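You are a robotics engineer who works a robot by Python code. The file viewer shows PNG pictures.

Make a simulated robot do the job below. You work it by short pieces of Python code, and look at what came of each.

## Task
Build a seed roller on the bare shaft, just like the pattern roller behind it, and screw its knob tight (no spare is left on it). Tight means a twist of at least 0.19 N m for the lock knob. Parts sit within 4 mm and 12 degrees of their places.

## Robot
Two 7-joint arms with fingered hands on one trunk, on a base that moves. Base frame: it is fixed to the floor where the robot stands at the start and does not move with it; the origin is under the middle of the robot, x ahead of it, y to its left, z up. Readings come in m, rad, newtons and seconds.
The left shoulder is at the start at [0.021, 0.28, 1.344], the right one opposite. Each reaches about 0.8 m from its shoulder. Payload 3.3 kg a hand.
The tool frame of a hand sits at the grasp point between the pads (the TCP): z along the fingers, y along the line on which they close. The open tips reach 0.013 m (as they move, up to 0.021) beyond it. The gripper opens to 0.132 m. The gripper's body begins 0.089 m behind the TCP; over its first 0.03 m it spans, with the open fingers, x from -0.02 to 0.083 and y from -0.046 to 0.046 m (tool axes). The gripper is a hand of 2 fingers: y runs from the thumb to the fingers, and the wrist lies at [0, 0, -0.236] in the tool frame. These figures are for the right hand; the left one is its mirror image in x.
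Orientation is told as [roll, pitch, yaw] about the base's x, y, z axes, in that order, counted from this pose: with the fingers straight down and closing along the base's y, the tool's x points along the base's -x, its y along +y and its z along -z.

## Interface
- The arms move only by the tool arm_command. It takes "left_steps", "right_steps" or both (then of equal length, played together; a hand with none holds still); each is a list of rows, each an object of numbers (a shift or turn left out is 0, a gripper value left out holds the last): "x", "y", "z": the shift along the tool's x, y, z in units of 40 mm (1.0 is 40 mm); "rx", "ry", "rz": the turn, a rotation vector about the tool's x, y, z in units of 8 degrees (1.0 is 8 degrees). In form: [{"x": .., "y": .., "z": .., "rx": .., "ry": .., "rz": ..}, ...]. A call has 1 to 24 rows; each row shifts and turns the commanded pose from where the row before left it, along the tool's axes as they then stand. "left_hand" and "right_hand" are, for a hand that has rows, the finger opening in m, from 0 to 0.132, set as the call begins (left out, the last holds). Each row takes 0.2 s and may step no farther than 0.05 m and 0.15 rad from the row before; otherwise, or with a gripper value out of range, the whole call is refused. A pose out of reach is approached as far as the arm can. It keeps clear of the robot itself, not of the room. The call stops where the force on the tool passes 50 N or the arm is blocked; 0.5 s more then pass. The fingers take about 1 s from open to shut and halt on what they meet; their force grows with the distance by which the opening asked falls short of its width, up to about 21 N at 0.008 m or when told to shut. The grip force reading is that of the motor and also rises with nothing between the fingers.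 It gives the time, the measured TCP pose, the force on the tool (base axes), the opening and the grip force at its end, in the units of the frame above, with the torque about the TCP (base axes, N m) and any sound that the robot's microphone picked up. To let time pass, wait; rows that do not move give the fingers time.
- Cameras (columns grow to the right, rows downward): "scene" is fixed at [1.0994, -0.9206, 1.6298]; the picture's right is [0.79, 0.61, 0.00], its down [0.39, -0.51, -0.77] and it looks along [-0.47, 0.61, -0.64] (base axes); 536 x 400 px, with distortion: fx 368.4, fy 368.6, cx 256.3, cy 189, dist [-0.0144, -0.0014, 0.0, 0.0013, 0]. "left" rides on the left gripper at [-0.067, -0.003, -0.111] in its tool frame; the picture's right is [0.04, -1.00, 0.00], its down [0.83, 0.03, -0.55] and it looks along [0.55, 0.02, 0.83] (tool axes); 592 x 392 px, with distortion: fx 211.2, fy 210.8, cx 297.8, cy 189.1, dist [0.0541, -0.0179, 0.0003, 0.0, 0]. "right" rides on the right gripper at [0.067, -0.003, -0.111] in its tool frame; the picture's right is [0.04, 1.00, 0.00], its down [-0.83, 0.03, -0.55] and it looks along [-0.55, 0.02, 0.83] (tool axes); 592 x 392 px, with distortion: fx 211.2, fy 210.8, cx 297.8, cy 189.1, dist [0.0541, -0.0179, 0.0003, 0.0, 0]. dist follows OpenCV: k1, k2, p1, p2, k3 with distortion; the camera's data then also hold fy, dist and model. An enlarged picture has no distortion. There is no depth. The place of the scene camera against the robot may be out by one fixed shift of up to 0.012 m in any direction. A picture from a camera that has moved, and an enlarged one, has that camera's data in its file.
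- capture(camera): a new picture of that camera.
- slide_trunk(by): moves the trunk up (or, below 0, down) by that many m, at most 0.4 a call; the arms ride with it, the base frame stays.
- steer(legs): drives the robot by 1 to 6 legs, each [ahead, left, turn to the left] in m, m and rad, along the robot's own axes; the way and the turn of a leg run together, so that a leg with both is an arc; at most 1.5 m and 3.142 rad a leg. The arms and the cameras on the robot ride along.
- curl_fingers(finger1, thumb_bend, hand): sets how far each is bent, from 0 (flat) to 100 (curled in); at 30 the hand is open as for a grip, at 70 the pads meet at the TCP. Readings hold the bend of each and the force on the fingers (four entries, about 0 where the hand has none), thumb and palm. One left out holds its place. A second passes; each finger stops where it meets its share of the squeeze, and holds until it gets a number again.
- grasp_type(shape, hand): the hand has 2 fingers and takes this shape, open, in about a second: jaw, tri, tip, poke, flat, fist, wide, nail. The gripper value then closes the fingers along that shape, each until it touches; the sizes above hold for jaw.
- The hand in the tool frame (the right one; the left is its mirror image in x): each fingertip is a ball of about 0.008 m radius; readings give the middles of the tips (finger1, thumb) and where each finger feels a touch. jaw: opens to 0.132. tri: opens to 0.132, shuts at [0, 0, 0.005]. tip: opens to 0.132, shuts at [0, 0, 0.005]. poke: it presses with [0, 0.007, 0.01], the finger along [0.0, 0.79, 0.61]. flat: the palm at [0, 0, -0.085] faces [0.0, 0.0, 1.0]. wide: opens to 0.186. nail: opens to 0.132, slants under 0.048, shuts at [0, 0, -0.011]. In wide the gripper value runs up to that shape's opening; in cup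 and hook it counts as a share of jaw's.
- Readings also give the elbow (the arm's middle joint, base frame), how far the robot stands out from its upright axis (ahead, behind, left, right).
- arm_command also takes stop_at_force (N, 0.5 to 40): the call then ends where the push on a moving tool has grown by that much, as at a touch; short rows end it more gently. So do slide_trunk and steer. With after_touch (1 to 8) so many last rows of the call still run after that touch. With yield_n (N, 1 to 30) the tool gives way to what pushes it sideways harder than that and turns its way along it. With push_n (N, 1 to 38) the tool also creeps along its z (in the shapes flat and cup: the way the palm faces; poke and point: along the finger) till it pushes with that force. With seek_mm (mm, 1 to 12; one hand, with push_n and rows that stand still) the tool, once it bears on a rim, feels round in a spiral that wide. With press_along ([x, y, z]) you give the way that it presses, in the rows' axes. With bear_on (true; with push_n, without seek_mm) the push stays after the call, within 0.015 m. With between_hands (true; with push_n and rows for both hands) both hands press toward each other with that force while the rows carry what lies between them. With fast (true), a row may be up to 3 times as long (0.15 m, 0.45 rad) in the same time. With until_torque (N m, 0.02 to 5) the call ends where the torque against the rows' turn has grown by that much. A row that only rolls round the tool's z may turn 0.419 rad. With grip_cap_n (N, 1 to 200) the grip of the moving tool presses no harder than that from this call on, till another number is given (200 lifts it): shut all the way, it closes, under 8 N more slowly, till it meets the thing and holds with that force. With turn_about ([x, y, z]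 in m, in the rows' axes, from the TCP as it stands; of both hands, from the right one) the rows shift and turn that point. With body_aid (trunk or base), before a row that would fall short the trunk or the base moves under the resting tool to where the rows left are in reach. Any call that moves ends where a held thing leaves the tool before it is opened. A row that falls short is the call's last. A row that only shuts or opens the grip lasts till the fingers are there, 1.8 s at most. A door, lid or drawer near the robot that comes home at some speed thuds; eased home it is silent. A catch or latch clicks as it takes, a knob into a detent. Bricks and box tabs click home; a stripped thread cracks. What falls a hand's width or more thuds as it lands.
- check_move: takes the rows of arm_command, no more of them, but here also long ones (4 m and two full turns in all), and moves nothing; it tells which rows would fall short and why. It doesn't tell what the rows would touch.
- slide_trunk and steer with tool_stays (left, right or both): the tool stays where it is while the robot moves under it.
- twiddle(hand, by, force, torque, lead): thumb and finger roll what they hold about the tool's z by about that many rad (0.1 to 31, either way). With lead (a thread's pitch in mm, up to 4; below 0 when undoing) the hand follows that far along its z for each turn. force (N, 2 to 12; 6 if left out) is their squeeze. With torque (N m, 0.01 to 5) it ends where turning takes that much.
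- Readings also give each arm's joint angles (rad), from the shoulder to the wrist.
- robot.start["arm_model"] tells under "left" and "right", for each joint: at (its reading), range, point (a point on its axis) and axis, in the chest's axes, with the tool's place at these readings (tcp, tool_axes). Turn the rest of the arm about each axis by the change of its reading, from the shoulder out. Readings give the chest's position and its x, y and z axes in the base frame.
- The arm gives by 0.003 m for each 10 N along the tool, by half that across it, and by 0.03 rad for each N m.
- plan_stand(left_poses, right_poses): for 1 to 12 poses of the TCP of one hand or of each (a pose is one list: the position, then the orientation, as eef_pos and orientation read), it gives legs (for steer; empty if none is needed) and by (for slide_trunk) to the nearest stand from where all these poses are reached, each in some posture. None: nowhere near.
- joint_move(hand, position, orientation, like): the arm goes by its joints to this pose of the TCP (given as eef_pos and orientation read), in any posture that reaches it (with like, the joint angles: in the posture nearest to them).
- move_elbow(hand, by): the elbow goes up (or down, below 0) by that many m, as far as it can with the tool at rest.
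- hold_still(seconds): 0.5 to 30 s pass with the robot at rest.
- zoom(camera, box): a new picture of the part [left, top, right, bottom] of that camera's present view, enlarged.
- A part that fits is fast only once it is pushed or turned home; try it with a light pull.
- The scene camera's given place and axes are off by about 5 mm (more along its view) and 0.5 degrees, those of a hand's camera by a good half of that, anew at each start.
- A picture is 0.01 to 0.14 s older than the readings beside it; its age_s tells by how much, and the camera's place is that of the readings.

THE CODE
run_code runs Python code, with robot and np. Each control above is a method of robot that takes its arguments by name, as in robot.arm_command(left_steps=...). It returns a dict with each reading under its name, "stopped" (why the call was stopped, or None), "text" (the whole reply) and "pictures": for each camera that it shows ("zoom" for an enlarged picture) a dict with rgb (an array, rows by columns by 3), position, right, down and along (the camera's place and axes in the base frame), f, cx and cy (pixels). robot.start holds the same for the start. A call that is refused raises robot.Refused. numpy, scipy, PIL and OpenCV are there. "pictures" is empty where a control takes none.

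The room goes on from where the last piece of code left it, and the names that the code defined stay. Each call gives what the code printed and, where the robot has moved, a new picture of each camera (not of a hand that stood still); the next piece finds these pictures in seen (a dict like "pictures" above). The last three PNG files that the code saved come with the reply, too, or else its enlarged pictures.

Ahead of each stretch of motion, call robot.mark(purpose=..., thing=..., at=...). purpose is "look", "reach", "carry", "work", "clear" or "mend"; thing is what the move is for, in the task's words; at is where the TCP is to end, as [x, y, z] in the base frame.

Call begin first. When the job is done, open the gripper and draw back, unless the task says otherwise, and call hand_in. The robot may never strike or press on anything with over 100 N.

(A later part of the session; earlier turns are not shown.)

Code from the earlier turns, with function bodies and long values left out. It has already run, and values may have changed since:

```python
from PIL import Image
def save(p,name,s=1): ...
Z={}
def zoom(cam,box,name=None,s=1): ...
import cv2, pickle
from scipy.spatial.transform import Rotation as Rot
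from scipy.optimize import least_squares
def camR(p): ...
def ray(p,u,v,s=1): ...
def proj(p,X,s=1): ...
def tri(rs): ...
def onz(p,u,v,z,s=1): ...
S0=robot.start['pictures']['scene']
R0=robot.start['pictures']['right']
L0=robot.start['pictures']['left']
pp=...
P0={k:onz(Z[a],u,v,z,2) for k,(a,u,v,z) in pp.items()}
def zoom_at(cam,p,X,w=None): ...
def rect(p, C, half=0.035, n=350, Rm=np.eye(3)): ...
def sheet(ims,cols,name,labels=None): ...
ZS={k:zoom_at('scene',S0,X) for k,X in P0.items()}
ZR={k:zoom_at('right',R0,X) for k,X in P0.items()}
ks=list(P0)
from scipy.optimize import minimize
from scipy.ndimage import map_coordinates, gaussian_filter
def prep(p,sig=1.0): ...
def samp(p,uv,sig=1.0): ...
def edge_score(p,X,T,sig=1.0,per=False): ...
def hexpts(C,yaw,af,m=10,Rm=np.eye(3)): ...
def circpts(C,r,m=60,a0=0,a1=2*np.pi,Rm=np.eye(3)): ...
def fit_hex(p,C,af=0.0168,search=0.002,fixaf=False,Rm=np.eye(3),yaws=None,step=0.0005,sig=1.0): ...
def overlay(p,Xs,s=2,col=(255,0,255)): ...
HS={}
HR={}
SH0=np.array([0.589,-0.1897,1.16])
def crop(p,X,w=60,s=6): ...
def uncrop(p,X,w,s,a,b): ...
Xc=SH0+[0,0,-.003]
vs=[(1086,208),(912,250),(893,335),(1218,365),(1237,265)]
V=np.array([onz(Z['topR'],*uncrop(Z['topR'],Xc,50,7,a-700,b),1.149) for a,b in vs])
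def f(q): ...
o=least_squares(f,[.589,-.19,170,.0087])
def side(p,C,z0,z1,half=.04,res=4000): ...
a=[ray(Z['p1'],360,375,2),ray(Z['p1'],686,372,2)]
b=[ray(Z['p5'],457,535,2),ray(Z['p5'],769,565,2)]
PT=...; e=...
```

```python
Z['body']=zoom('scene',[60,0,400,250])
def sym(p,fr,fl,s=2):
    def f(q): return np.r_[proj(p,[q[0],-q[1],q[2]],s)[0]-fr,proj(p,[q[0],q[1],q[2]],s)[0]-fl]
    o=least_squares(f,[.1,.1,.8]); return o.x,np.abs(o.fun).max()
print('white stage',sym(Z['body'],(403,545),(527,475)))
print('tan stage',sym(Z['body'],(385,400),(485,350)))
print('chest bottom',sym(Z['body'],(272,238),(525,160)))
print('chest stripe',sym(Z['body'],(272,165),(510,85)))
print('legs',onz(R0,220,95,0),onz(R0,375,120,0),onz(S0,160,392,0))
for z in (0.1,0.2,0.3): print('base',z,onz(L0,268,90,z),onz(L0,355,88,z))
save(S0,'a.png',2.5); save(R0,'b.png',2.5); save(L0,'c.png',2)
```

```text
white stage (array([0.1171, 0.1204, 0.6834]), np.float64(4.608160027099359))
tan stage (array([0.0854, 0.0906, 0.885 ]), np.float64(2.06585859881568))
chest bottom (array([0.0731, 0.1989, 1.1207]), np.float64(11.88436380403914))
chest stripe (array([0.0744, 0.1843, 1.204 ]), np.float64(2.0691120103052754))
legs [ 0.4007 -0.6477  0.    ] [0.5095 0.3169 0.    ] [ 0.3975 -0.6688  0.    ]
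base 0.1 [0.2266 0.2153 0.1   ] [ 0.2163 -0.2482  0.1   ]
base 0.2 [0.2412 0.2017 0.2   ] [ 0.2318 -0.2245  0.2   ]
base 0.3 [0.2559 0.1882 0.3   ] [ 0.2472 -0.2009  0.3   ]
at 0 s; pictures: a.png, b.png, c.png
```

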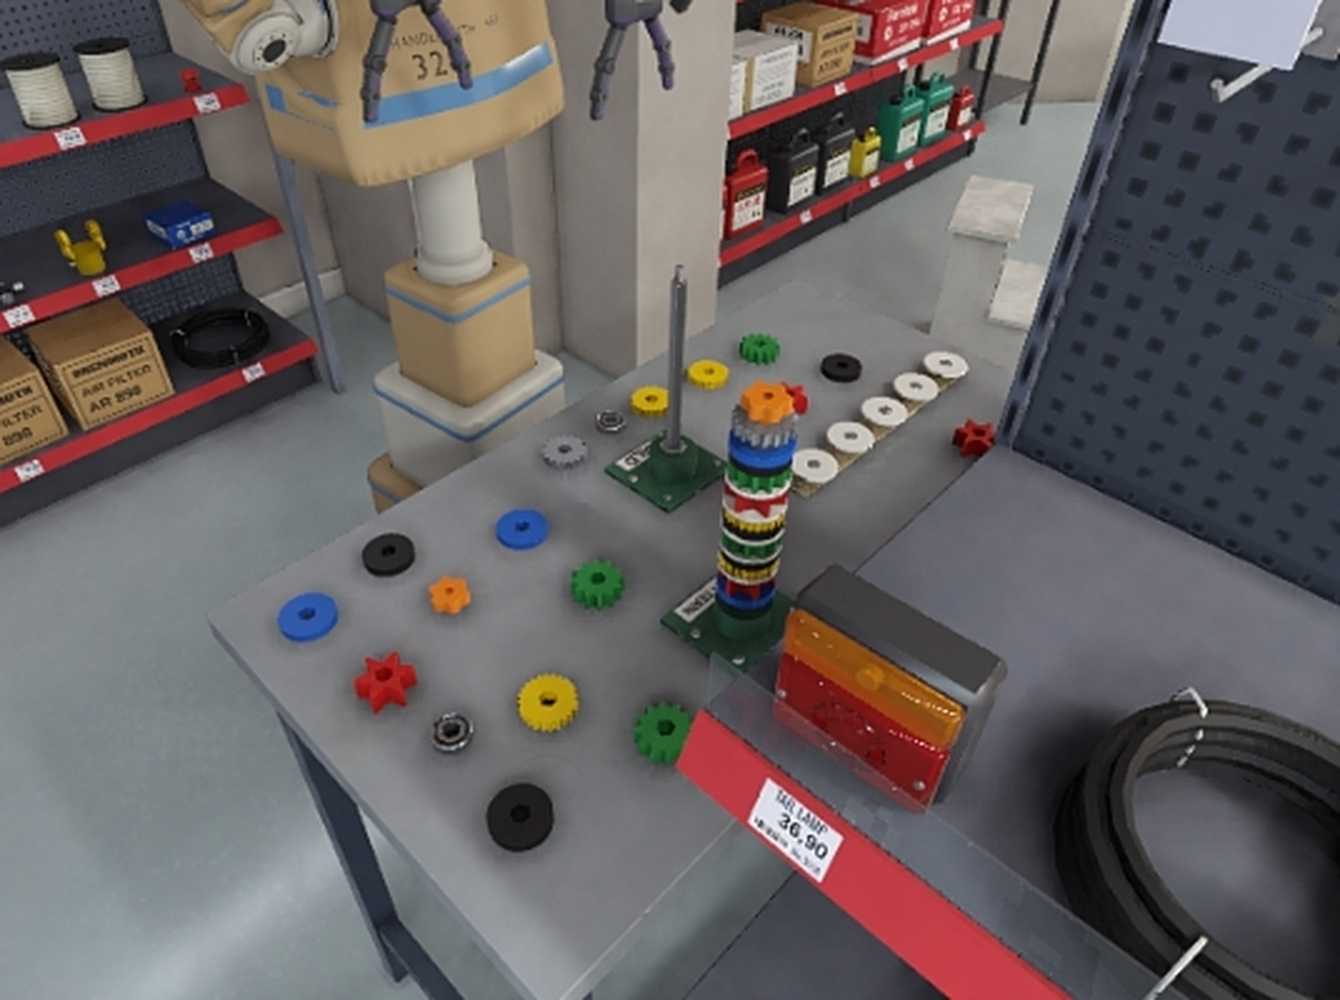

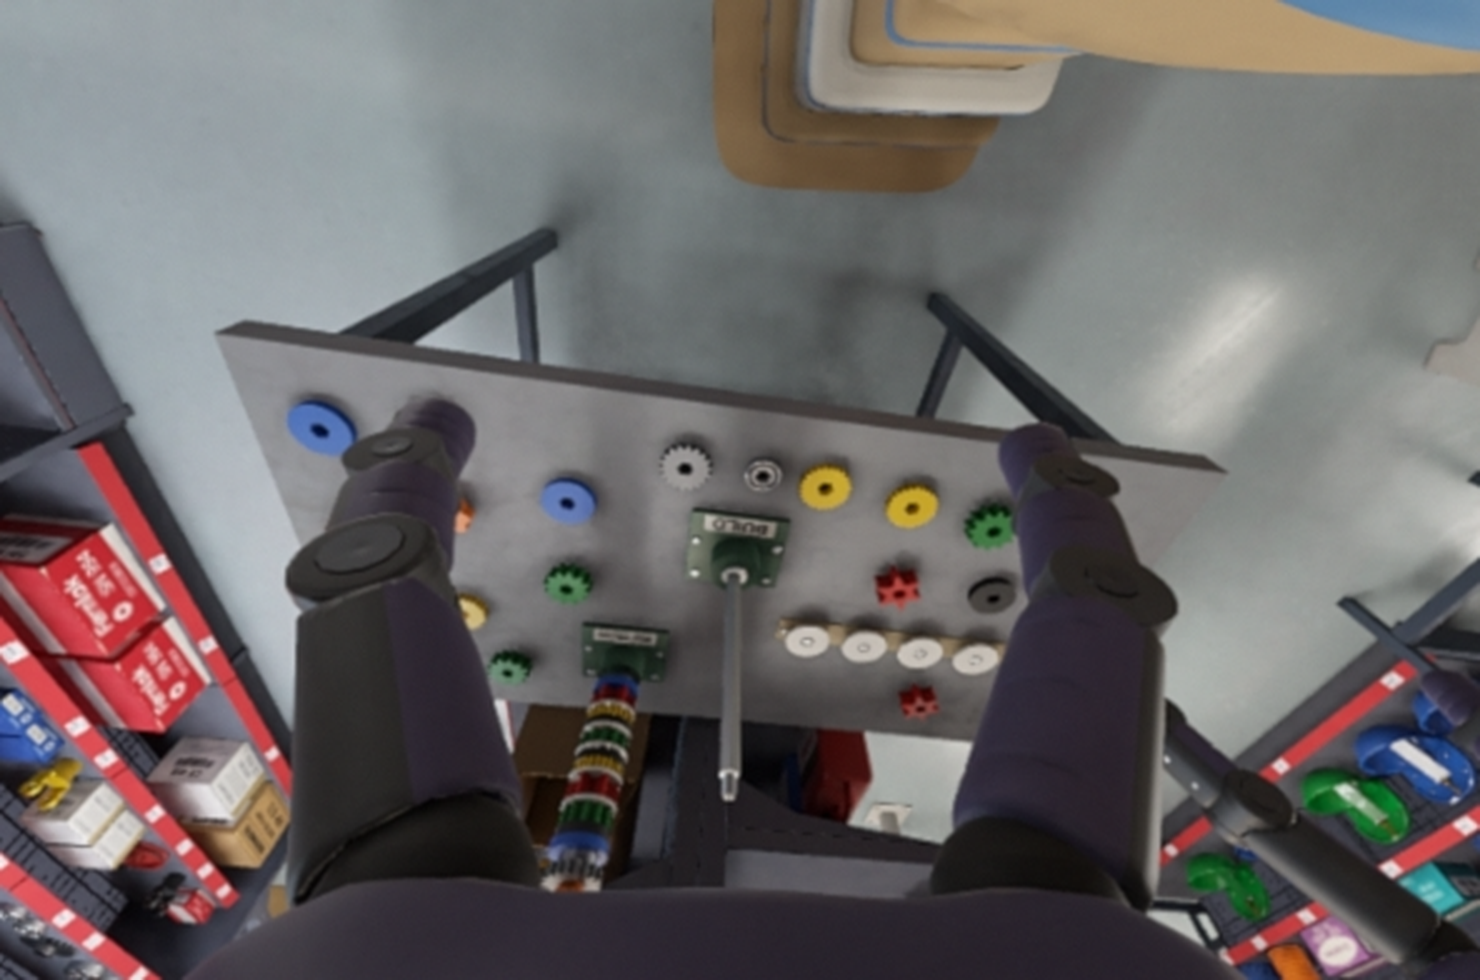

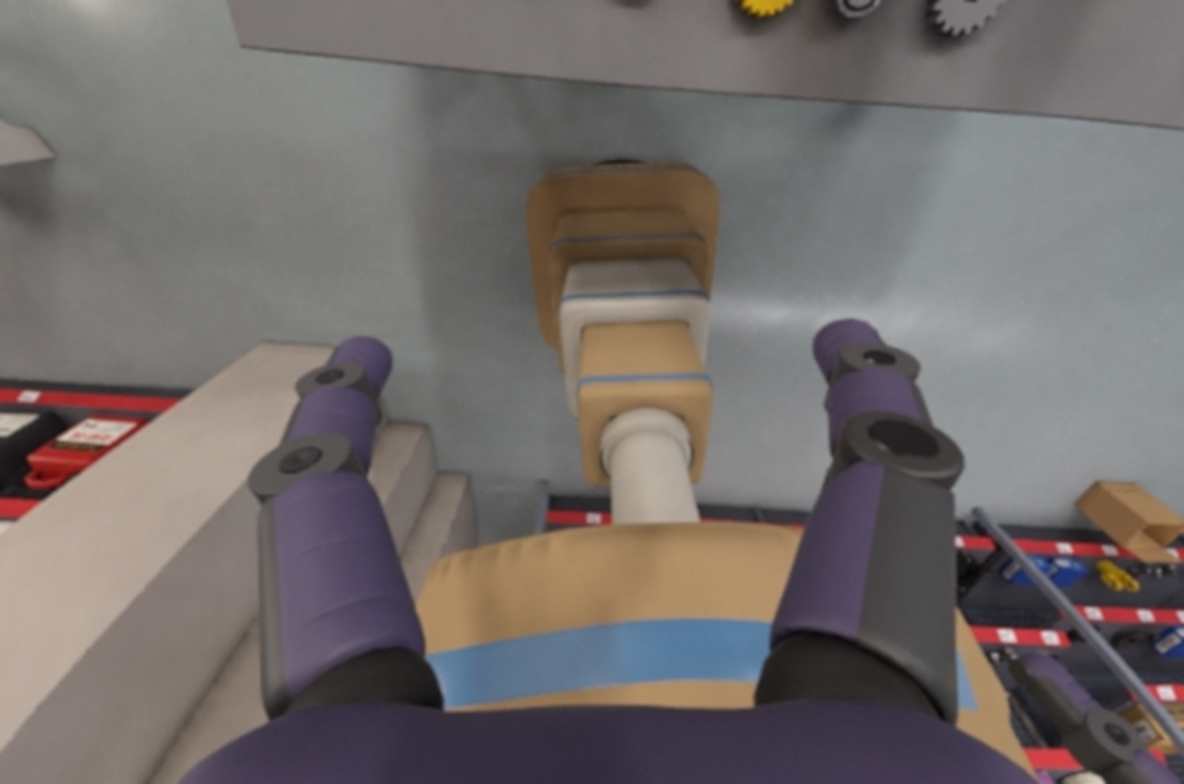

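```python
AM=robot.start['arm_model']
def rotm(ax,a):
    x,y,z=ax; K=np.array([[0,-z,y],[z,0,-x],[-y,x,0]]); return np.eye(3)+np.sin(a)*K+(1-np.cos(a))*K@K
MD={h:dict(q0=np.array(m['at']),lim=np.array(m['range']),P=np.array(m['point']),A=np.array(m['axis'])/np.linalg.norm(m['axis'],axis=1)[:,None],tcp=np.array(m['tcp']),R=np.array(m['tool_axes']).T) for h,m in AM.items()}
for h in MD:
    U,_,Vt=np.linalg.svd(MD[h]['R']); MD[h]['R']=U@Vt
def fk(h,q):
    m=MD[h]; R=np.eye(3); t=np.zeros(3); Ps=[];As=[]
    for i in range(7):
        Ps.append(R@m['P'][i]+t); As.append(R@m['A'][i])
        Ri=rotm(m['A'][i],q[i]-m['q0'][i]); ti=m['P'][i]-Ri@m['P'][i]
        t=R@ti+t; R=R@Ri
    return R@m['tcp']+t,R@m['R'],np.array(Ps),np.array(As)
def ik(h,p,R,q,it=60,mid=0.0):
    m=MD[h]; q=np.array(q,float); lo,hi=m['lim'].T
    for k in range(it):
        pp,RR,Ps,As=fk(h,q)
        e=np.r_[p-pp,Rot.from_matrix(R@RR.T).as_rotvec()*.2]
        J=np.vstack([np.cross(As,pp-Ps).T,As.T*.2])
        Ji=J.T@np.linalg.inv(J@J.T+1e-4*np.eye(6))
        dq=Ji@e
        if mid and k<it-10:
            u=(q-(lo+hi)/2)/((hi-lo)/2); dq+=(np.eye(7)-Ji@J)@(-mid*u**5)
        n=np.abs(dq).max()
        if n>.4: dq*=.4/n
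        q=np.clip(q+dq,lo,hi)
        if not mid and np.linalg.norm(e)<1e-5: break
    pp,RR,Ps,As=fk(h,q)
    return q,np.linalg.norm(np.r_[p-pp,Rot.from_matrix(R@RR.T).as_rotvec()*.2]),Ps
RD=np.diag([-1.,1,-1])
def Rz(d): return Rot.from_euler('z',d,degrees=True).as_matrix()
def Ry(d): return Rot.from_euler('y',d,degrees=True).as_matrix()
def ori(h,psi,th,opt='A'):
    flip=(h=='left')==(opt=='A')
    return Rz(psi)@Ry(-th)@(Rz(180) if flip else np.eye(3))@RD
def R_of(o): return Rot.from_euler('xyz',o).as_matrix()@RD
def o_of(R): return Rot.from_matrix(R@RD).as_euler('xyz')
SH=np.array([.589,-.1897,0])
def tochest(p,R,st):
    B=Rz(st[2]); return B.T@(p-np.array([st[0],st[1],st[3]])),B.T@R
def test(h,p,R,st,opt):
    pc,Rc=tochest(p,R,st); best=None
    s=1 if h=='right' else -1
    for seed in ([.6,.6,0,1.2,0,.5,0],[1.5,.9,-1.2,1.5,-.5,.8,0],MD[h]['q0']):
        for j7 in (-1.6,0,1.6):
            q=np.array(seed,float); q[6]=j7
            q,e,Ps=ik(h,pc,Rc,q,it=30,mid=.3)
            lo,hi=MD[h]['lim'].T; mg=np.minimum(q-lo,hi-q).min()
            if best is None or (e>2e-3,-mg)<(best[1]>2e-3,-best[2]): best=(q,e,mg,Ps)
    return best
d=0.41; hd=-6.5
st=[SH[0]-d*np.cos(np.radians(hd)),SH[1]-d*np.sin(np.radians(hd)),hd,1.20]; print(st)
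import time; t0=time.time()
for opt,th in (('A',35),('B',60)):
    print(opt)
    for h,items in (('right',[('top',SH+[0,0,1.2],23.5),('bot',SH+[0,0,.935],23.5),('gear',P0['gear'],51),('blu2',P0['blu2'],-28.6),('blkF',P0['blkF'],-9),('brgR',P0['brgR'],-30),('blkR',P0['blkR'],-13),('blu1',P0['blu1'],44)]),
                    ('left',[('top',SH+[0,0,1.2],-36.5),('bot',SH+[0,0,.935],-36.5),('brgL',P0['brgL'],-54),('w1',P0['w1'],-45),('w1',P0['w1'],15),('w5',P0['w5'],23.6),('yel2',P0['yel2'],-45),('grnL',P0['grnL'],-15)])):
        for n,p,psi in items:
            q,e,mg,Ps=test(h,p,ori(h,psi,th,opt),st,opt)
            print(h,n,psi,np.round(q,2),'err %.3f marg %.2f'%(e,mg),'elbow',np.round(Ps[3],2),'wrist',np.round(Ps[5],2))
print(time.time()-t0)
```

```text
[np.float64(0.18163553917259911), np.float64(-0.14328668235515826), -6.5, 1.2]
A
right top 23.5 [ 2.47  0.12 -1.7   1.68 -1.14  0.33  1.22] err 0.000 marg 0.33 elbow [ 0.2  -0.28  0.23] wrist [ 0.29 -0.07  0.19]
right bot 23.5 [ 1.78  0.07 -1.84  1.92 -1.1  -0.48  1.28] err 0.000 marg 0.37 elbow [ 0.3  -0.27  0.05] wrist [ 0.29 -0.07 -0.07]
right gear 51 [ 1.5   0.56 -1.77  2.45 -0.99 -0.65  0.68] err 0.000 marg 0.06 elbow [ 0.28 -0.41 -0.02] wrist [ 0.22 -0.19 -0.11]
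right blu2 -28.6 [-0.29  0.48  0.1   2.51  0.95 -1.79 -1.9 ] err 0.007 marg 0.00 elbow [-0.03 -0.42 -0.25] wrist [ 0.17 -0.4  -0.11]
right blkF -9 [ 0.93  0.4   0.07  0.84 -0.77 -1.08 -1.03] err 0.000 marg 0.69 elbow [ 0.25 -0.4  -0.13] wrist [ 0.5  -0.43 -0.11]
right brgR -30 [ 0.45  0.23  0.08  1.71  0.16 -1.6  -1.44] err 0.000 marg 0.41 elbow [ 0.17 -0.35 -0.24] wrist [ 0.4  -0.38 -0.11]
right blkR -13 [-0.43  0.62 -0.21  2.51  0.62 -1.68 -1.46] err 0.101 marg 0.00 elbow [-0.06 -0.44 -0.23] wrist [ 0.17 -0.34 -0.16]
right blu1 44 [ 1.    1.06 -1.11  2.29 -1.09 -0.36  0.12] err 0.000 marg 0.22 elbow [ 0.16 -0.52 -0.08] wrist [ 0.27 -0.31 -0.11]
left top -36.5 [ 2.47  0.11 -1.71  1.67 -1.13  0.34  1.22] err 0.000 marg 0.33 elbow [0.2  0.28 0.23] wrist [0.29 0.07 0.19]
left bot -36.5 [ 1.79  0.06 -1.85  1.91 -1.09 -0.47  1.29] err 0.000 marg 0.38 elbow [0.3  0.27 0.06] wrist [ 0.29  0.07 -0.07]
left brgL -54 [ 1.69  0.06 -1.91  2.34 -1.12 -0.74  1.36] err 0.000 marg 0.17 elbow [0.31 0.27 0.03] wrist [ 0.19  0.11 -0.11]
left w1 -45 [ 1.54  0.46 -1.72  1.49 -0.83 -0.21  0.29] err 0.000 marg 0.64 elbow [ 0.29  0.39 -0.01] wrist [ 0.43  0.2  -0.1 ]
left w1 15 [ 0.8  -0.04 -0.72  1.4  -0.26 -1.74 -0.29] err 0.000 marg 0.27 elbow [ 0.24  0.25 -0.19] wrist [ 0.41  0.07 -0.1 ]
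left w5 23.6 [ 0.57  0.31 -0.21  1.58  0.65 -1.61 -1.59] err 0.000 marg 0.40 elbow [ 0.19  0.36 -0.22] wrist [ 0.42  0.36 -0.1 ]
left yel2 -45 [ 1.32  0.95 -1.56  2.51 -1.17 -0.71  0.78] err 0.038 marg 0.00 elbow [ 0.2   0.5  -0.05] wrist [ 0.22  0.28 -0.11]
left grnL -15 [ 1.64  0.98 -1.9   2.51 -1.42 -0.84  1.56] err 0.074 marg 0.00 elbow [0.2  0.51 0.  ] wrist [ 0.22  0.32 -0.11]
B
right top 23.5 [ 2.4   0.24 -1.64  2.18 -1.13 -0.33 -1.59] err 0.000 marg 0.33 elbow [ 0.21 -0.32  0.21] wrist [ 0.23 -0.1   0.12]
right bot 23.5 [ 0.16 -0.   -0.94  2.14  0.75 -1.16  1.19] err 0.000 marg 0.38 elbow [ 0.08 -0.26 -0.28] wrist [ 0.23 -0.1  -0.15]
right gear 51 [ 0.7   1.   -1.57  2.43  0.04 -0.61  2.42] err 0.000 marg 0.08 elbow [ 0.13 -0.51 -0.14] wrist [ 0.18 -0.25 -0.18]
right blu2 -28.6 [-0.78  0.26  0.32  2.51  0.09 -0.82  2.02] err 0.000 marg 0.01 elbow [-0.16 -0.36 -0.22] wrist [ 0.11 -0.37 -0.19]
right blkF -9 [ 0.51  0.54 -0.09  1.28 -0.46 -0.61  2.24] err 0.000 marg 0.77 elbow [ 0.17 -0.43 -0.2 ] wrist [ 0.43 -0.43 -0.18]
right brgR -30 [ 0.17  0.56 -0.33  1.87  0.41 -1.09  2.06] err 0.000 marg 0.64 elbow [ 0.09 -0.43 -0.24] wrist [ 0.34 -0.35 -0.18]
right blkR -13 [-0.72 -0.4   0.6   2.51 -0.68 -0.66 -3.  ] err 0.304 marg 0.00 elbow [-0.15 -0.18 -0.22] wrist [ 0.08 -0.31 -0.22]
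right blu1 44 [-0.15  0.95 -0.14  2.24 -0.7  -0.2   2.5 ] err 0.000 marg 0.28 elbow [ 0.02 -0.51 -0.17] wrist [ 0.23 -0.36 -0.19]
left top -36.5 [ 2.4   0.23 -1.65  2.17 -1.12 -0.32 -1.59] err 0.000 marg 0.34 elbow [0.21 0.32 0.21] wrist [0.23 0.1  0.12]
left bot -36.5 [ 0.17 -0.01 -0.95  2.13  0.78 -1.16  1.17] err 0.000 marg 0.38 elbow [ 0.08  0.26 -0.28] wrist [ 0.23  0.1  -0.15]
left brgL -54 [ 1.54 -0.13 -2.3   2.4  -1.29 -1.58 -1.33] err 0.000 marg 0.11 elbow [ 0.3   0.22 -0.03] wrist [ 0.15  0.16 -0.18]
left w1 -45 [ 0.43  0.23 -0.21  1.67 -0.89 -0.7   2.23] err 0.000 marg 0.58 elbow [ 0.16  0.34 -0.25] wrist [ 0.38  0.24 -0.18]
left w1 15 [ 1.    0.07 -1.25  1.41 -0.9  -1.69 -2.35] err 0.000 marg 0.32 elbow [ 0.27  0.27 -0.15] wrist [ 0.35  0.04 -0.18]
left w5 23.6 [ 1.26  0.92 -1.64  1.77 -0.68 -1.22 -2.27] err 0.000 marg 0.73 elbow [ 0.2   0.5  -0.06] wrist [ 0.36  0.33 -0.18]
left yel2 -45 [-0.37  1.09 -0.47  2.51 -0.03 -0.56  2.29] err 0.001 marg 0.00 elbow [-0.01  0.53 -0.14] wrist [ 0.14  0.32 -0.19]
left grnL -15 [-0.76  0.4   0.03  2.51 -0.03 -0.75 -3.  ] err 0.278 marg 0.00 elbow [-0.15  0.39 -0.21] wrist [ 0.11  0.32 -0.2 ]
4.718343019485474
at 0 s; pictures: none, as the robot has not moved
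```

```python
TZ=0.885
TH={'brg':.012,'blu':.010,'red':.024,'w':.004,'yel':.012,'blk':.012,'grn':.020,'gear':.012,'knob':.024}
RAD={'brg':.020,'blu':.030,'red':.029,'w':.030,'yel':.029,'blk':.029,'grn':.029,'gear':.029,'knob':.0215}
def kind(k):
    for t in TH:
        if k.startswith(t): return t
PART={}
for k in ks:
    if k in HR and k in HS: c=(HS[k][0]*.4+HR[k][0]*.6); y=(HS[k][1]+HR[k][1])/2
    elif k in HS: c=HS[k][0]+[.0018,.003,0]; y=HS[k][1]
    elif k in HR: c=HR[k][0]-[.001,.0015,0]; y=HR[k][1]
    else: c=P0[k]+[.0018,.003,0]; y=29.
    PART[k]=dict(c=np.array(c),yaw=y)
OFF={'grn':(15,-15),'yel':(7.5,-7.5)}
def clear_of(k,psi):
    c=PART[k]['c']; r=RAD[kind(k)]+.008+.006; best=9
    for s in (1,-1):
        t=c[:2]+s*r*np.array([-np.sin(np.radians(psi)),np.cos(np.radians(psi))])
        for j,v in PART.items():
            if j!=k: best=min(best,np.linalg.norm(t-v['c'][:2])-RAD[kind(j)]-.008)
        loc=Rz(-6.5).T@np.r_[t-np.array([.582,-.189]),0]; best=min(best,np.linalg.norm(np.maximum(np.abs(loc[:2])-[.055,.055],0))-.008)
    return best
def test2(h,p,R,st):
    pc,Rc=tochest(p,R,st); best=None
    for seed in ([1.6,.4,-1.7,1.8,-1,-.5,1.0],[1.0,.6,-1.0,1.5,-.6,-1,0]):
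        q,e,Ps=ik(h,pc,Rc,seed,it=25,mid=.3)
        lo,hi=MD[h]['lim'].T; mg=min(np.minimum(q-lo,hi-q).min(),q[3]-.45) if e<2e-3 else -1
        if best is None or mg>best[0]: best=(mg,q)
    return best
use={'right':['gear','blu1','blu2','blkR','blkF','brgR','redR','yelR','grnR'],'left':['brgL','yel1','yel2','grnL','redL','blkL','w1','w2','w3','w4','w5']}
for d,zc in ((.41,1.27),(.41,1.31),(.44,1.27),(.44,1.23)):
    st=[SH[0]-d*np.cos(np.radians(hd)),SH[1]-d*np.sin(np.radians(hd)),hd,zc]; print('==',d,zc)
    for h in use:
        psi=23.5 if h=='right' else -36.5
        print(h,'shaft',[round(test2(h,SH+[0,0,z],ori(h,psi,30),st)[0],2) for z in (1.2,.935)])
        for k in use[h]:
            out=[]
            for off in OFF.get(kind(k),(0,)):
                for n in range(-2,3):
                    psi=PART[k]['yaw']-90+60*n+off
                    if not (-45<(psi+6.5)*(1 if h=='right' else -1)<75): continue
                    mg,q=test2(h,PART[k]['c'],ori(h,psi,30),st)
                    out.append('%4.0f: %.2f (%.0f)'%(psi,mg,clear_of(k,psi)*1e3))
            print('  ',k,' | '.join(out))
```

```text
== 0.41 1.27
right shaft [np.float64(0.34), np.float64(0.35)]
   gear   -9: 0.05 (15) |   51: 0.27 (38)
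   blu1  -16: 0.23 (63) |   44: 0.40 (62)
   blu2    2: 0.30 (32) |   62: 0.61 (60)
   blkR  -13: -1.00 (34) |   47: 0.30 (50)
   blkF   -9: -0.12 (54) |   51: -1.00 (44)
   brgR  -30: 0.48 (24) |   30: 0.60 (43)
   redR   -5: 0.67 (50) |   55: 0.52 (33)
   yelR    7: 0.65 (38) |   67: -1.00 (52) |   -8: 0.59 (29) |   52: 0.05 (45)
   grnR  -32: 0.27 (81) |   28: 0.61 (72) |   -2: 0.40 (82) |   58: 0.61 (54)
left shaft [np.float64(0.34), np.float64(0.35)]
   brgL  -54: 0.35 (16) |    6: -1.00 (5)
   yel1  -62: 0.25 (28) |   -2: 0.03 (3) |  -77: 0.33 (39) |  -17: 0.19 (2)
   yel2  -38: 0.10 (27) |   22: 0.02 (34) |  -53: 0.16 (35) |    7: 0.10 (26)
   grnL  -75: 0.44 (43) |  -15: 0.07 (21) |  -45: 0.20 (31) |   15: 0.09 (29)
   redL  -44: 0.57 (54) |   16: 0.17 (52)
   blkL  -51: 0.70 (44) |    9: 0.31 (50)
   w1  -45: 0.61 (15) |   15: 0.36 (4)
   w2  -55: 0.63 (22) |    5: 0.34 (-0)
   w3  -40: 0.65 (11) |   20: 0.44 (7)
   w4  -50: 0.61 (17) |   10: 0.45 (-1)
   w5  -36: 0.57 (7) |   24: 0.42 (7)
== 0.41 1.31
right shaft [np.float64(0.36), np.float64(0.39)]
   gear   -9: 0.18 (15) |   51: 0.39 (38)
   blu1  -16: 0.38 (63) |   44: 0.51 (62)
   blu2    2: 0.40 (32) |   62: 0.74 (60)
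   blkR  -13: 0.13 (34) |   47: 0.41 (50)
   blkF   -9: -0.25 (54) |   51: -1.00 (44)
   brgR  -30: 0.60 (24) |   30: 0.49 (43)
   redR   -5: 0.75 (50) |   55: 0.62 (33)
   yelR    7: 0.70 (38) |   67: -1.00 (52) |   -8: 0.69 (29) |   52: -0.08 (45)
   grnR  -32: 0.42 (81) |   28: 0.71 (72) |   -2: 0.51 (82) |   58: 0.68 (54)
left shaft [np.float64(0.35), np.float64(0.38)]
   brgL  -54: 0.42 (16) |    6: 0.08 (5)
   yel1  -62: 0.37 (28) |   -2: 0.16 (3) |  -77: 0.44 (39) |  -17: 0.33 (2)
   yel2  -38: 0.23 (27) |   22: 0.07 (34) |  -53: 0.28 (35) |    7: 0.23 (26)
   grnL  -75: 0.54 (43) |  -15: 0.19 (21) |  -45: 0.31 (31) |   15: 0.21 (29)
   redL  -44: 0.66 (54) |   16: 0.29 (52)
   blkL  -51: 0.80 (44) |    9: 0.43 (50)
   w1  -45: 0.69 (15) |   15: 0.39 (4)
   w2  -55: 0.68 (22) |    5: 0.49 (-0)
   w3  -40: 0.73 (11) |   20: 0.49 (7)
   w4  -50: 0.50 (17) |   10: 0.56 (-1)
   w5  -36: 0.46 (7) |   24: 0.54 (7)
== 0.44 1.27
right shaft [np.float64(0.34), np.float64(0.38)]
   gear   -9: 0.11 (15) |   51: 0.38 (38)
   blu1  -16: 0.26 (63) |   44: 0.51 (62)
   blu2    2: 0.38 (32) |   62: 0.57 (60)
   blkR  -13: 0.09 (34) |   47: 0.40 (50)
   blkF   -9: -1.00 (54) |   51: -1.00 (44)
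   brgR  -30: 0.51 (24) |   30: 0.33 (43)
   redR   -5: 0.66 (50) |   55: 0.51 (33)
   yelR    7: 0.57 (38) |   67: -1.00 (52) |   -8: 0.61 (29) |   52: -1.00 (45)
   grnR  -32: 0.35 (81) |   28: 0.62 (72) |   -2: 0.44 (82) |   58: 0.61 (54)
left shaft [np.float64(0.34), np.float64(0.38)]
   brgL  -54: 0.40 (16) |    6: 0.01 (5)
   yel1  -62: 0.36 (28) |   -2: 0.11 (3) |  -77: 0.43 (39) |  -17: 0.23 (2)
   yel2  -38: 0.21 (27) |   22: 0.10 (34) |  -53: 0.27 (35) |    7: 0.13 (26)
   grnL  -75: 0.55 (43) |  -15: 0.18 (21) |  -45: 0.31 (31) |   15: 0.19 (29)
   redL  -44: 0.60 (54) |   16: 0.21 (52)
   blkL  -51: 0.68 (44) |    9: 0.34 (50)
   w1  -45: 0.58 (15) |   15: 0.34 (4)
   w2  -55: 0.53 (22) |    5: 0.42 (-0)
   w3  -40: 0.65 (11) |   20: 0.44 (7)
   w4  -50: 0.31 (17) |   10: 0.48 (-1)
   w5  -36: 0.27 (7) |   24: 0.46 (7)
== 0.44 1.23
right shaft [np.float64(0.32), np.float64(0.36)]
   gear   -9: 0.10 (15) |   51: 0.28 (38)
   blu1  -16: 0.20 (63) |   44: 0.43 (62)
   blu2    2: 0.30 (32) |   62: 0.43 (60)
   blkR  -13: -1.00 (34) |   47: 0.32 (50)
   blkF   -9: -1.00 (54) |   51: -1.00 (44)
   brgR  -30: 0.41 (24) |   30: 0.42 (43)
   redR   -5: 0.53 (50) |   55: 0.42 (33)
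   yelR    7: 0.57 (38) |   67: -1.00 (52) |   -8: 0.51 (29) |   52: -0.11 (45)
   grnR  -32: 0.21 (81) |   28: 0.54 (72) |   -2: 0.37 (82) |   58: 0.55 (54)
left shaft [np.float64(0.32), np.float64(0.36)]
   brgL  -54: 0.38 (16) |    6: -1.00 (5)
   yel1  -62: 0.27 (28) |   -2: 0.12 (3) |  -77: 0.36 (39) |  -17: 0.21 (2)
   yel2  -38: 0.10 (27) |   22: 0.14 (34) |  -53: 0.17 (35) |    7: 0.17 (26)
   grnL  -75: 0.48 (43) |  -15: 0.07 (21) |  -45: 0.23 (31) |   15: 0.10 (29)
   redL  -44: 0.52 (54) |   16: 0.19 (52)
   blkL  -51: 0.59 (44) |    9: 0.27 (50)
   w1  -45: 0.55 (15) |   15: 0.31 (4)
   w2  -55: 0.57 (22) |    5: 0.30 (-0)
   w3  -40: 0.57 (11) |   20: 0.37 (7)
   w4  -50: 0.41 (17) |   10: 0.39 (-1)
   w5  -36: 0.36 (7) |   24: 0.37 (7)
at 0 s; pictures: none, as the robot has not moved
```

```python
ST=robot.start
LOG=[]
def upd(r):
    global ST
    ST=r; LOG.append({k:v for k,v in r.items() if k not in('pictures',)}); return r
robot.mark(purpose='reach',thing='the bare shaft and the roller parts',at=[0.545,-0.15,1.238])
r=upd(robot.steer(legs=[[0.206,-0.152,-0.1134]]))
print(r['text'])
```

```text
time: 2.0
left_eef_pos: [0.545, -0.1529, 1.2379]
left_orientation: [0.005, 0.005, -0.115]
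left_ft_force: [0.9, 0.2, -0.3]
left_moment: [-0.01, -0.03, 0.0]
left_gripper_width: 0.1316
left_grip_force: 0.0
left_shape: jaw
left_bend: [30.0, 30.0]
left_finger forces: [0.0, 0.0, 0.1, 0.0, 0.0, 0.1]
left_fingertips: [[0.0005, 0.073, 0.0044], [-0.0003, -0.0752, 0.0051]]
left_joint angles: [2.498, -0.049, -2.039, 1.625, -0.981, 0.89, -1.417]
left_elbow: [0.4292, 0.0509, 1.5682]
right_eef_pos: [0.3856, -0.3796, 1.2715]
right_orientation: [0.003, 0.001, -0.115]
right_ft_force: [1.4, -0.8, -0.5]
right_moment: [0.02, 0.01, -0.01]
right_gripper_width: 0.1319
right_grip_force: 0.1
right_shape: jaw
right_bend: [30.0, 30.0]
right_finger forces: [0.0, 0.1, 0.1, 0.1, 0.0, 0.0]
right_fingertips: [[-0.0004, 0.0742, 0.0044], [-0.0001, -0.0741, 0.0052]]
right_joint angles: [2.569, 0.564, -1.552, 2.363, -1.243, 0.965, 1.983]
right_elbow: [0.3117, -0.5927, 1.5612]
trunk travel left (down, up): [-0.625, 0.136]
robot x, y, heading: [0.2008, -0.164, -0.112]
stands out: [0.435, 0.308, 0.336, 0.473]
chest position: [0.205, -0.1686, 1.3421]
chest axes: [[0.9934, -0.1141, -0.0081], [0.1141, 0.9935, 0.0025], [0.0078, -0.0034, 1.0]]
at 2 s; pictures: scene, right, left
```

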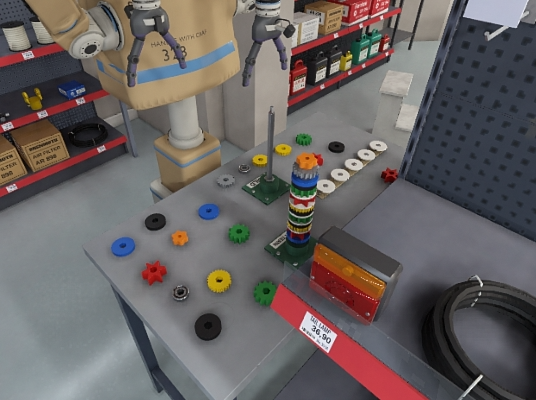

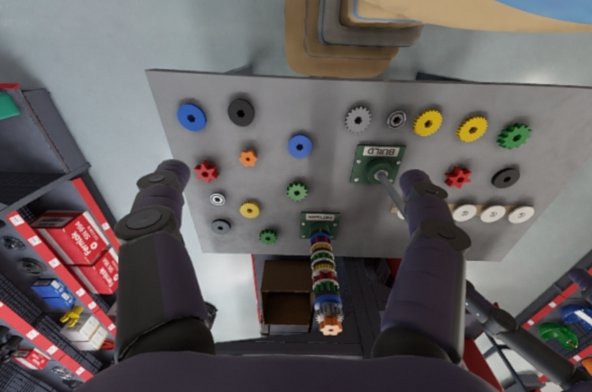

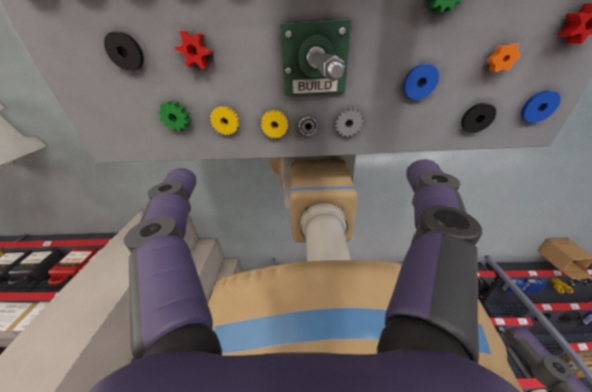

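```python
def capture(cam):
    r=robot.capture(camera=cam); return r['pictures'][cam]
R1=capture('right'); L1=capture('left')
ST1=ST
def inview(p,X,m=8):
    u,v=proj(p,X)[0]; H,W=p['rgb'].shape[:2]
    return m<u<W-m and m<v<H-m and (X-p['position'])@p['along']>0
ZR1={k:zoom_at('right',R1,PART[k]['c']) for k in ks if inview(R1,PART[k]['c'])}
ZL1={k:zoom_at('left',L1,PART[k]['c']) for k in ks if inview(L1,PART[k]['c'])}
HR1={};HL1={}
for ZZ,HH in ((ZR1,HR1),(ZL1,HL1)):
    ims=[]
    for k,p in ZZ.items():
        if k=='knob': continue
        HH[k]=fit_hex(p,PART[k]['c'],af=.0164,search=0.007,step=.001,yaws=[PART[k]['yaw']])
        print(k,(HH[k][0]-PART[k]['c'])*1e3,'yaw %.1f (%.1f) af %.2f sc %.2f'%(HH[k][1],PART[k]['yaw'],HH[k][2],HH[k][3]))
        ims.append(rect(p,HH[k][0],n=200))
    sheet(ims,8,'a.png' if HH is HR1 else 'b.png',[k for k in ZZ if k!='knob'])
Z['topL1']=zoom_at('left',L1,SH0); save(Z['topL1'],'c.png',2)
```

```text
gear [4.5366 1.8972 0.    ] yaw 21.2 (21.3) af 16.44 sc 0.57
brgL [4.4612 2.183  0.    ] yaw 36.8 (36.1) af 16.32 sc 0.56
yel1 [4.365  2.2732 0.    ] yaw 21.7 (20.7) af 16.41 sc 0.51
yel2 [4.2557 3.0585 0.    ] yaw 44.3 (44.9) af 16.45 sc 0.49
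grnL [4.2501 3.655  0.    ] yaw 0.7 (59.7) af 16.44 sc 0.51
blkL [4.2293 4.9479 0.    ] yaw 39.1 (39.4) af 16.32 sc 0.55
w1 [15.3706  1.6547  0.    ] yaw 55.1 (44.7) af 1.55 sc 0.24
w2 [-7.7998 -9.2685  0.    ] yaw 53.2 (35.2) af 13.94 sc 0.09
w3 [4.6645 5.5198 0.    ] yaw 50.4 (49.9) af 16.73 sc 0.56
w4 [4.8392 6.0035 0.    ] yaw 41.1 (39.5) af 16.71 sc 0.52
w5 [4.9013 8.3995 0.    ] yaw 52.4 (53.6) af 15.05 sc 0.47
redF [-5.8234 -8.2939  0.    ] yaw 40.3 (49.1) af 13.33 sc 0.07
redL [4.4179 3.6927 0.    ] yaw 45.7 (46.1) af 16.25 sc 0.52
blu2 [5.1878 2.6604 0.    ] yaw 31.3 (31.5) af 16.38 sc 0.47
blkR [5.6565 1.5459 0.    ] yaw 18.0 (17.4) af 16.37 sc 0.45
redR [5.1133 2.6816 0.    ] yaw 25.7 (25.1) af 16.27 sc 0.56
brgR [3.572  3.9192 0.    ] yaw 59.6 (59.7) af 16.11 sc 0.68
yelR [3.1851 3.8138 0.    ] yaw 31.5 (29.4) af 16.11 sc 0.58
blkF [2.7871 4.3611 0.    ] yaw 20.2 (21.1) af 16.00 sc 0.66
blu1 [4.4129 2.3685 0.    ] yaw 14.6 (13.9) af 16.37 sc 0.54
grnR [3.8765 2.7625 0.    ] yaw 43.7 (43.2) af 16.24 sc 0.59
grnF [3.5285 3.3335 0.    ] yaw 43.1 (42.7) af 16.05 sc 0.57
gear [ 2.0361 -1.8131  0.    ] yaw 20.9 (21.3) af 16.26 sc 0.51
brgL [ 1.6759 -1.7487  0.    ] yaw 36.5 (36.1) af 16.03 sc 0.51
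yel1 [ 2.0722 -2.3474  0.    ] yaw 21.7 (20.7) af 15.30 sc 0.44
yel2 [ 1.1857 -2.5509  0.    ] yaw 44.5 (44.9) af 15.91 sc 0.44
grnL [ 0.7946 -3.6213  0.    ] yaw 0.2 (59.7) af 16.18 sc 0.39
blkL [-1.0936 -3.9622  0.    ] yaw 40.0 (39.4) af 16.23 sc 0.39
redL [-0.5078 -2.82    0.    ] yaw 45.0 (46.1) af 16.35 sc 0.41
blu2 [ 2.5105 -4.9777  0.    ] yaw 32.4 (31.5) af 16.48 sc 0.37
blkR [ 2.9002 -4.2377  0.    ] yaw 17.3 (17.4) af 16.39 sc 0.36
blu1 [ 2.2223 -1.8248  0.    ] yaw 14.3 (13.9) af 16.31 sc 0.41
at 2 s; pictures: a.png, b.png, c.png
```

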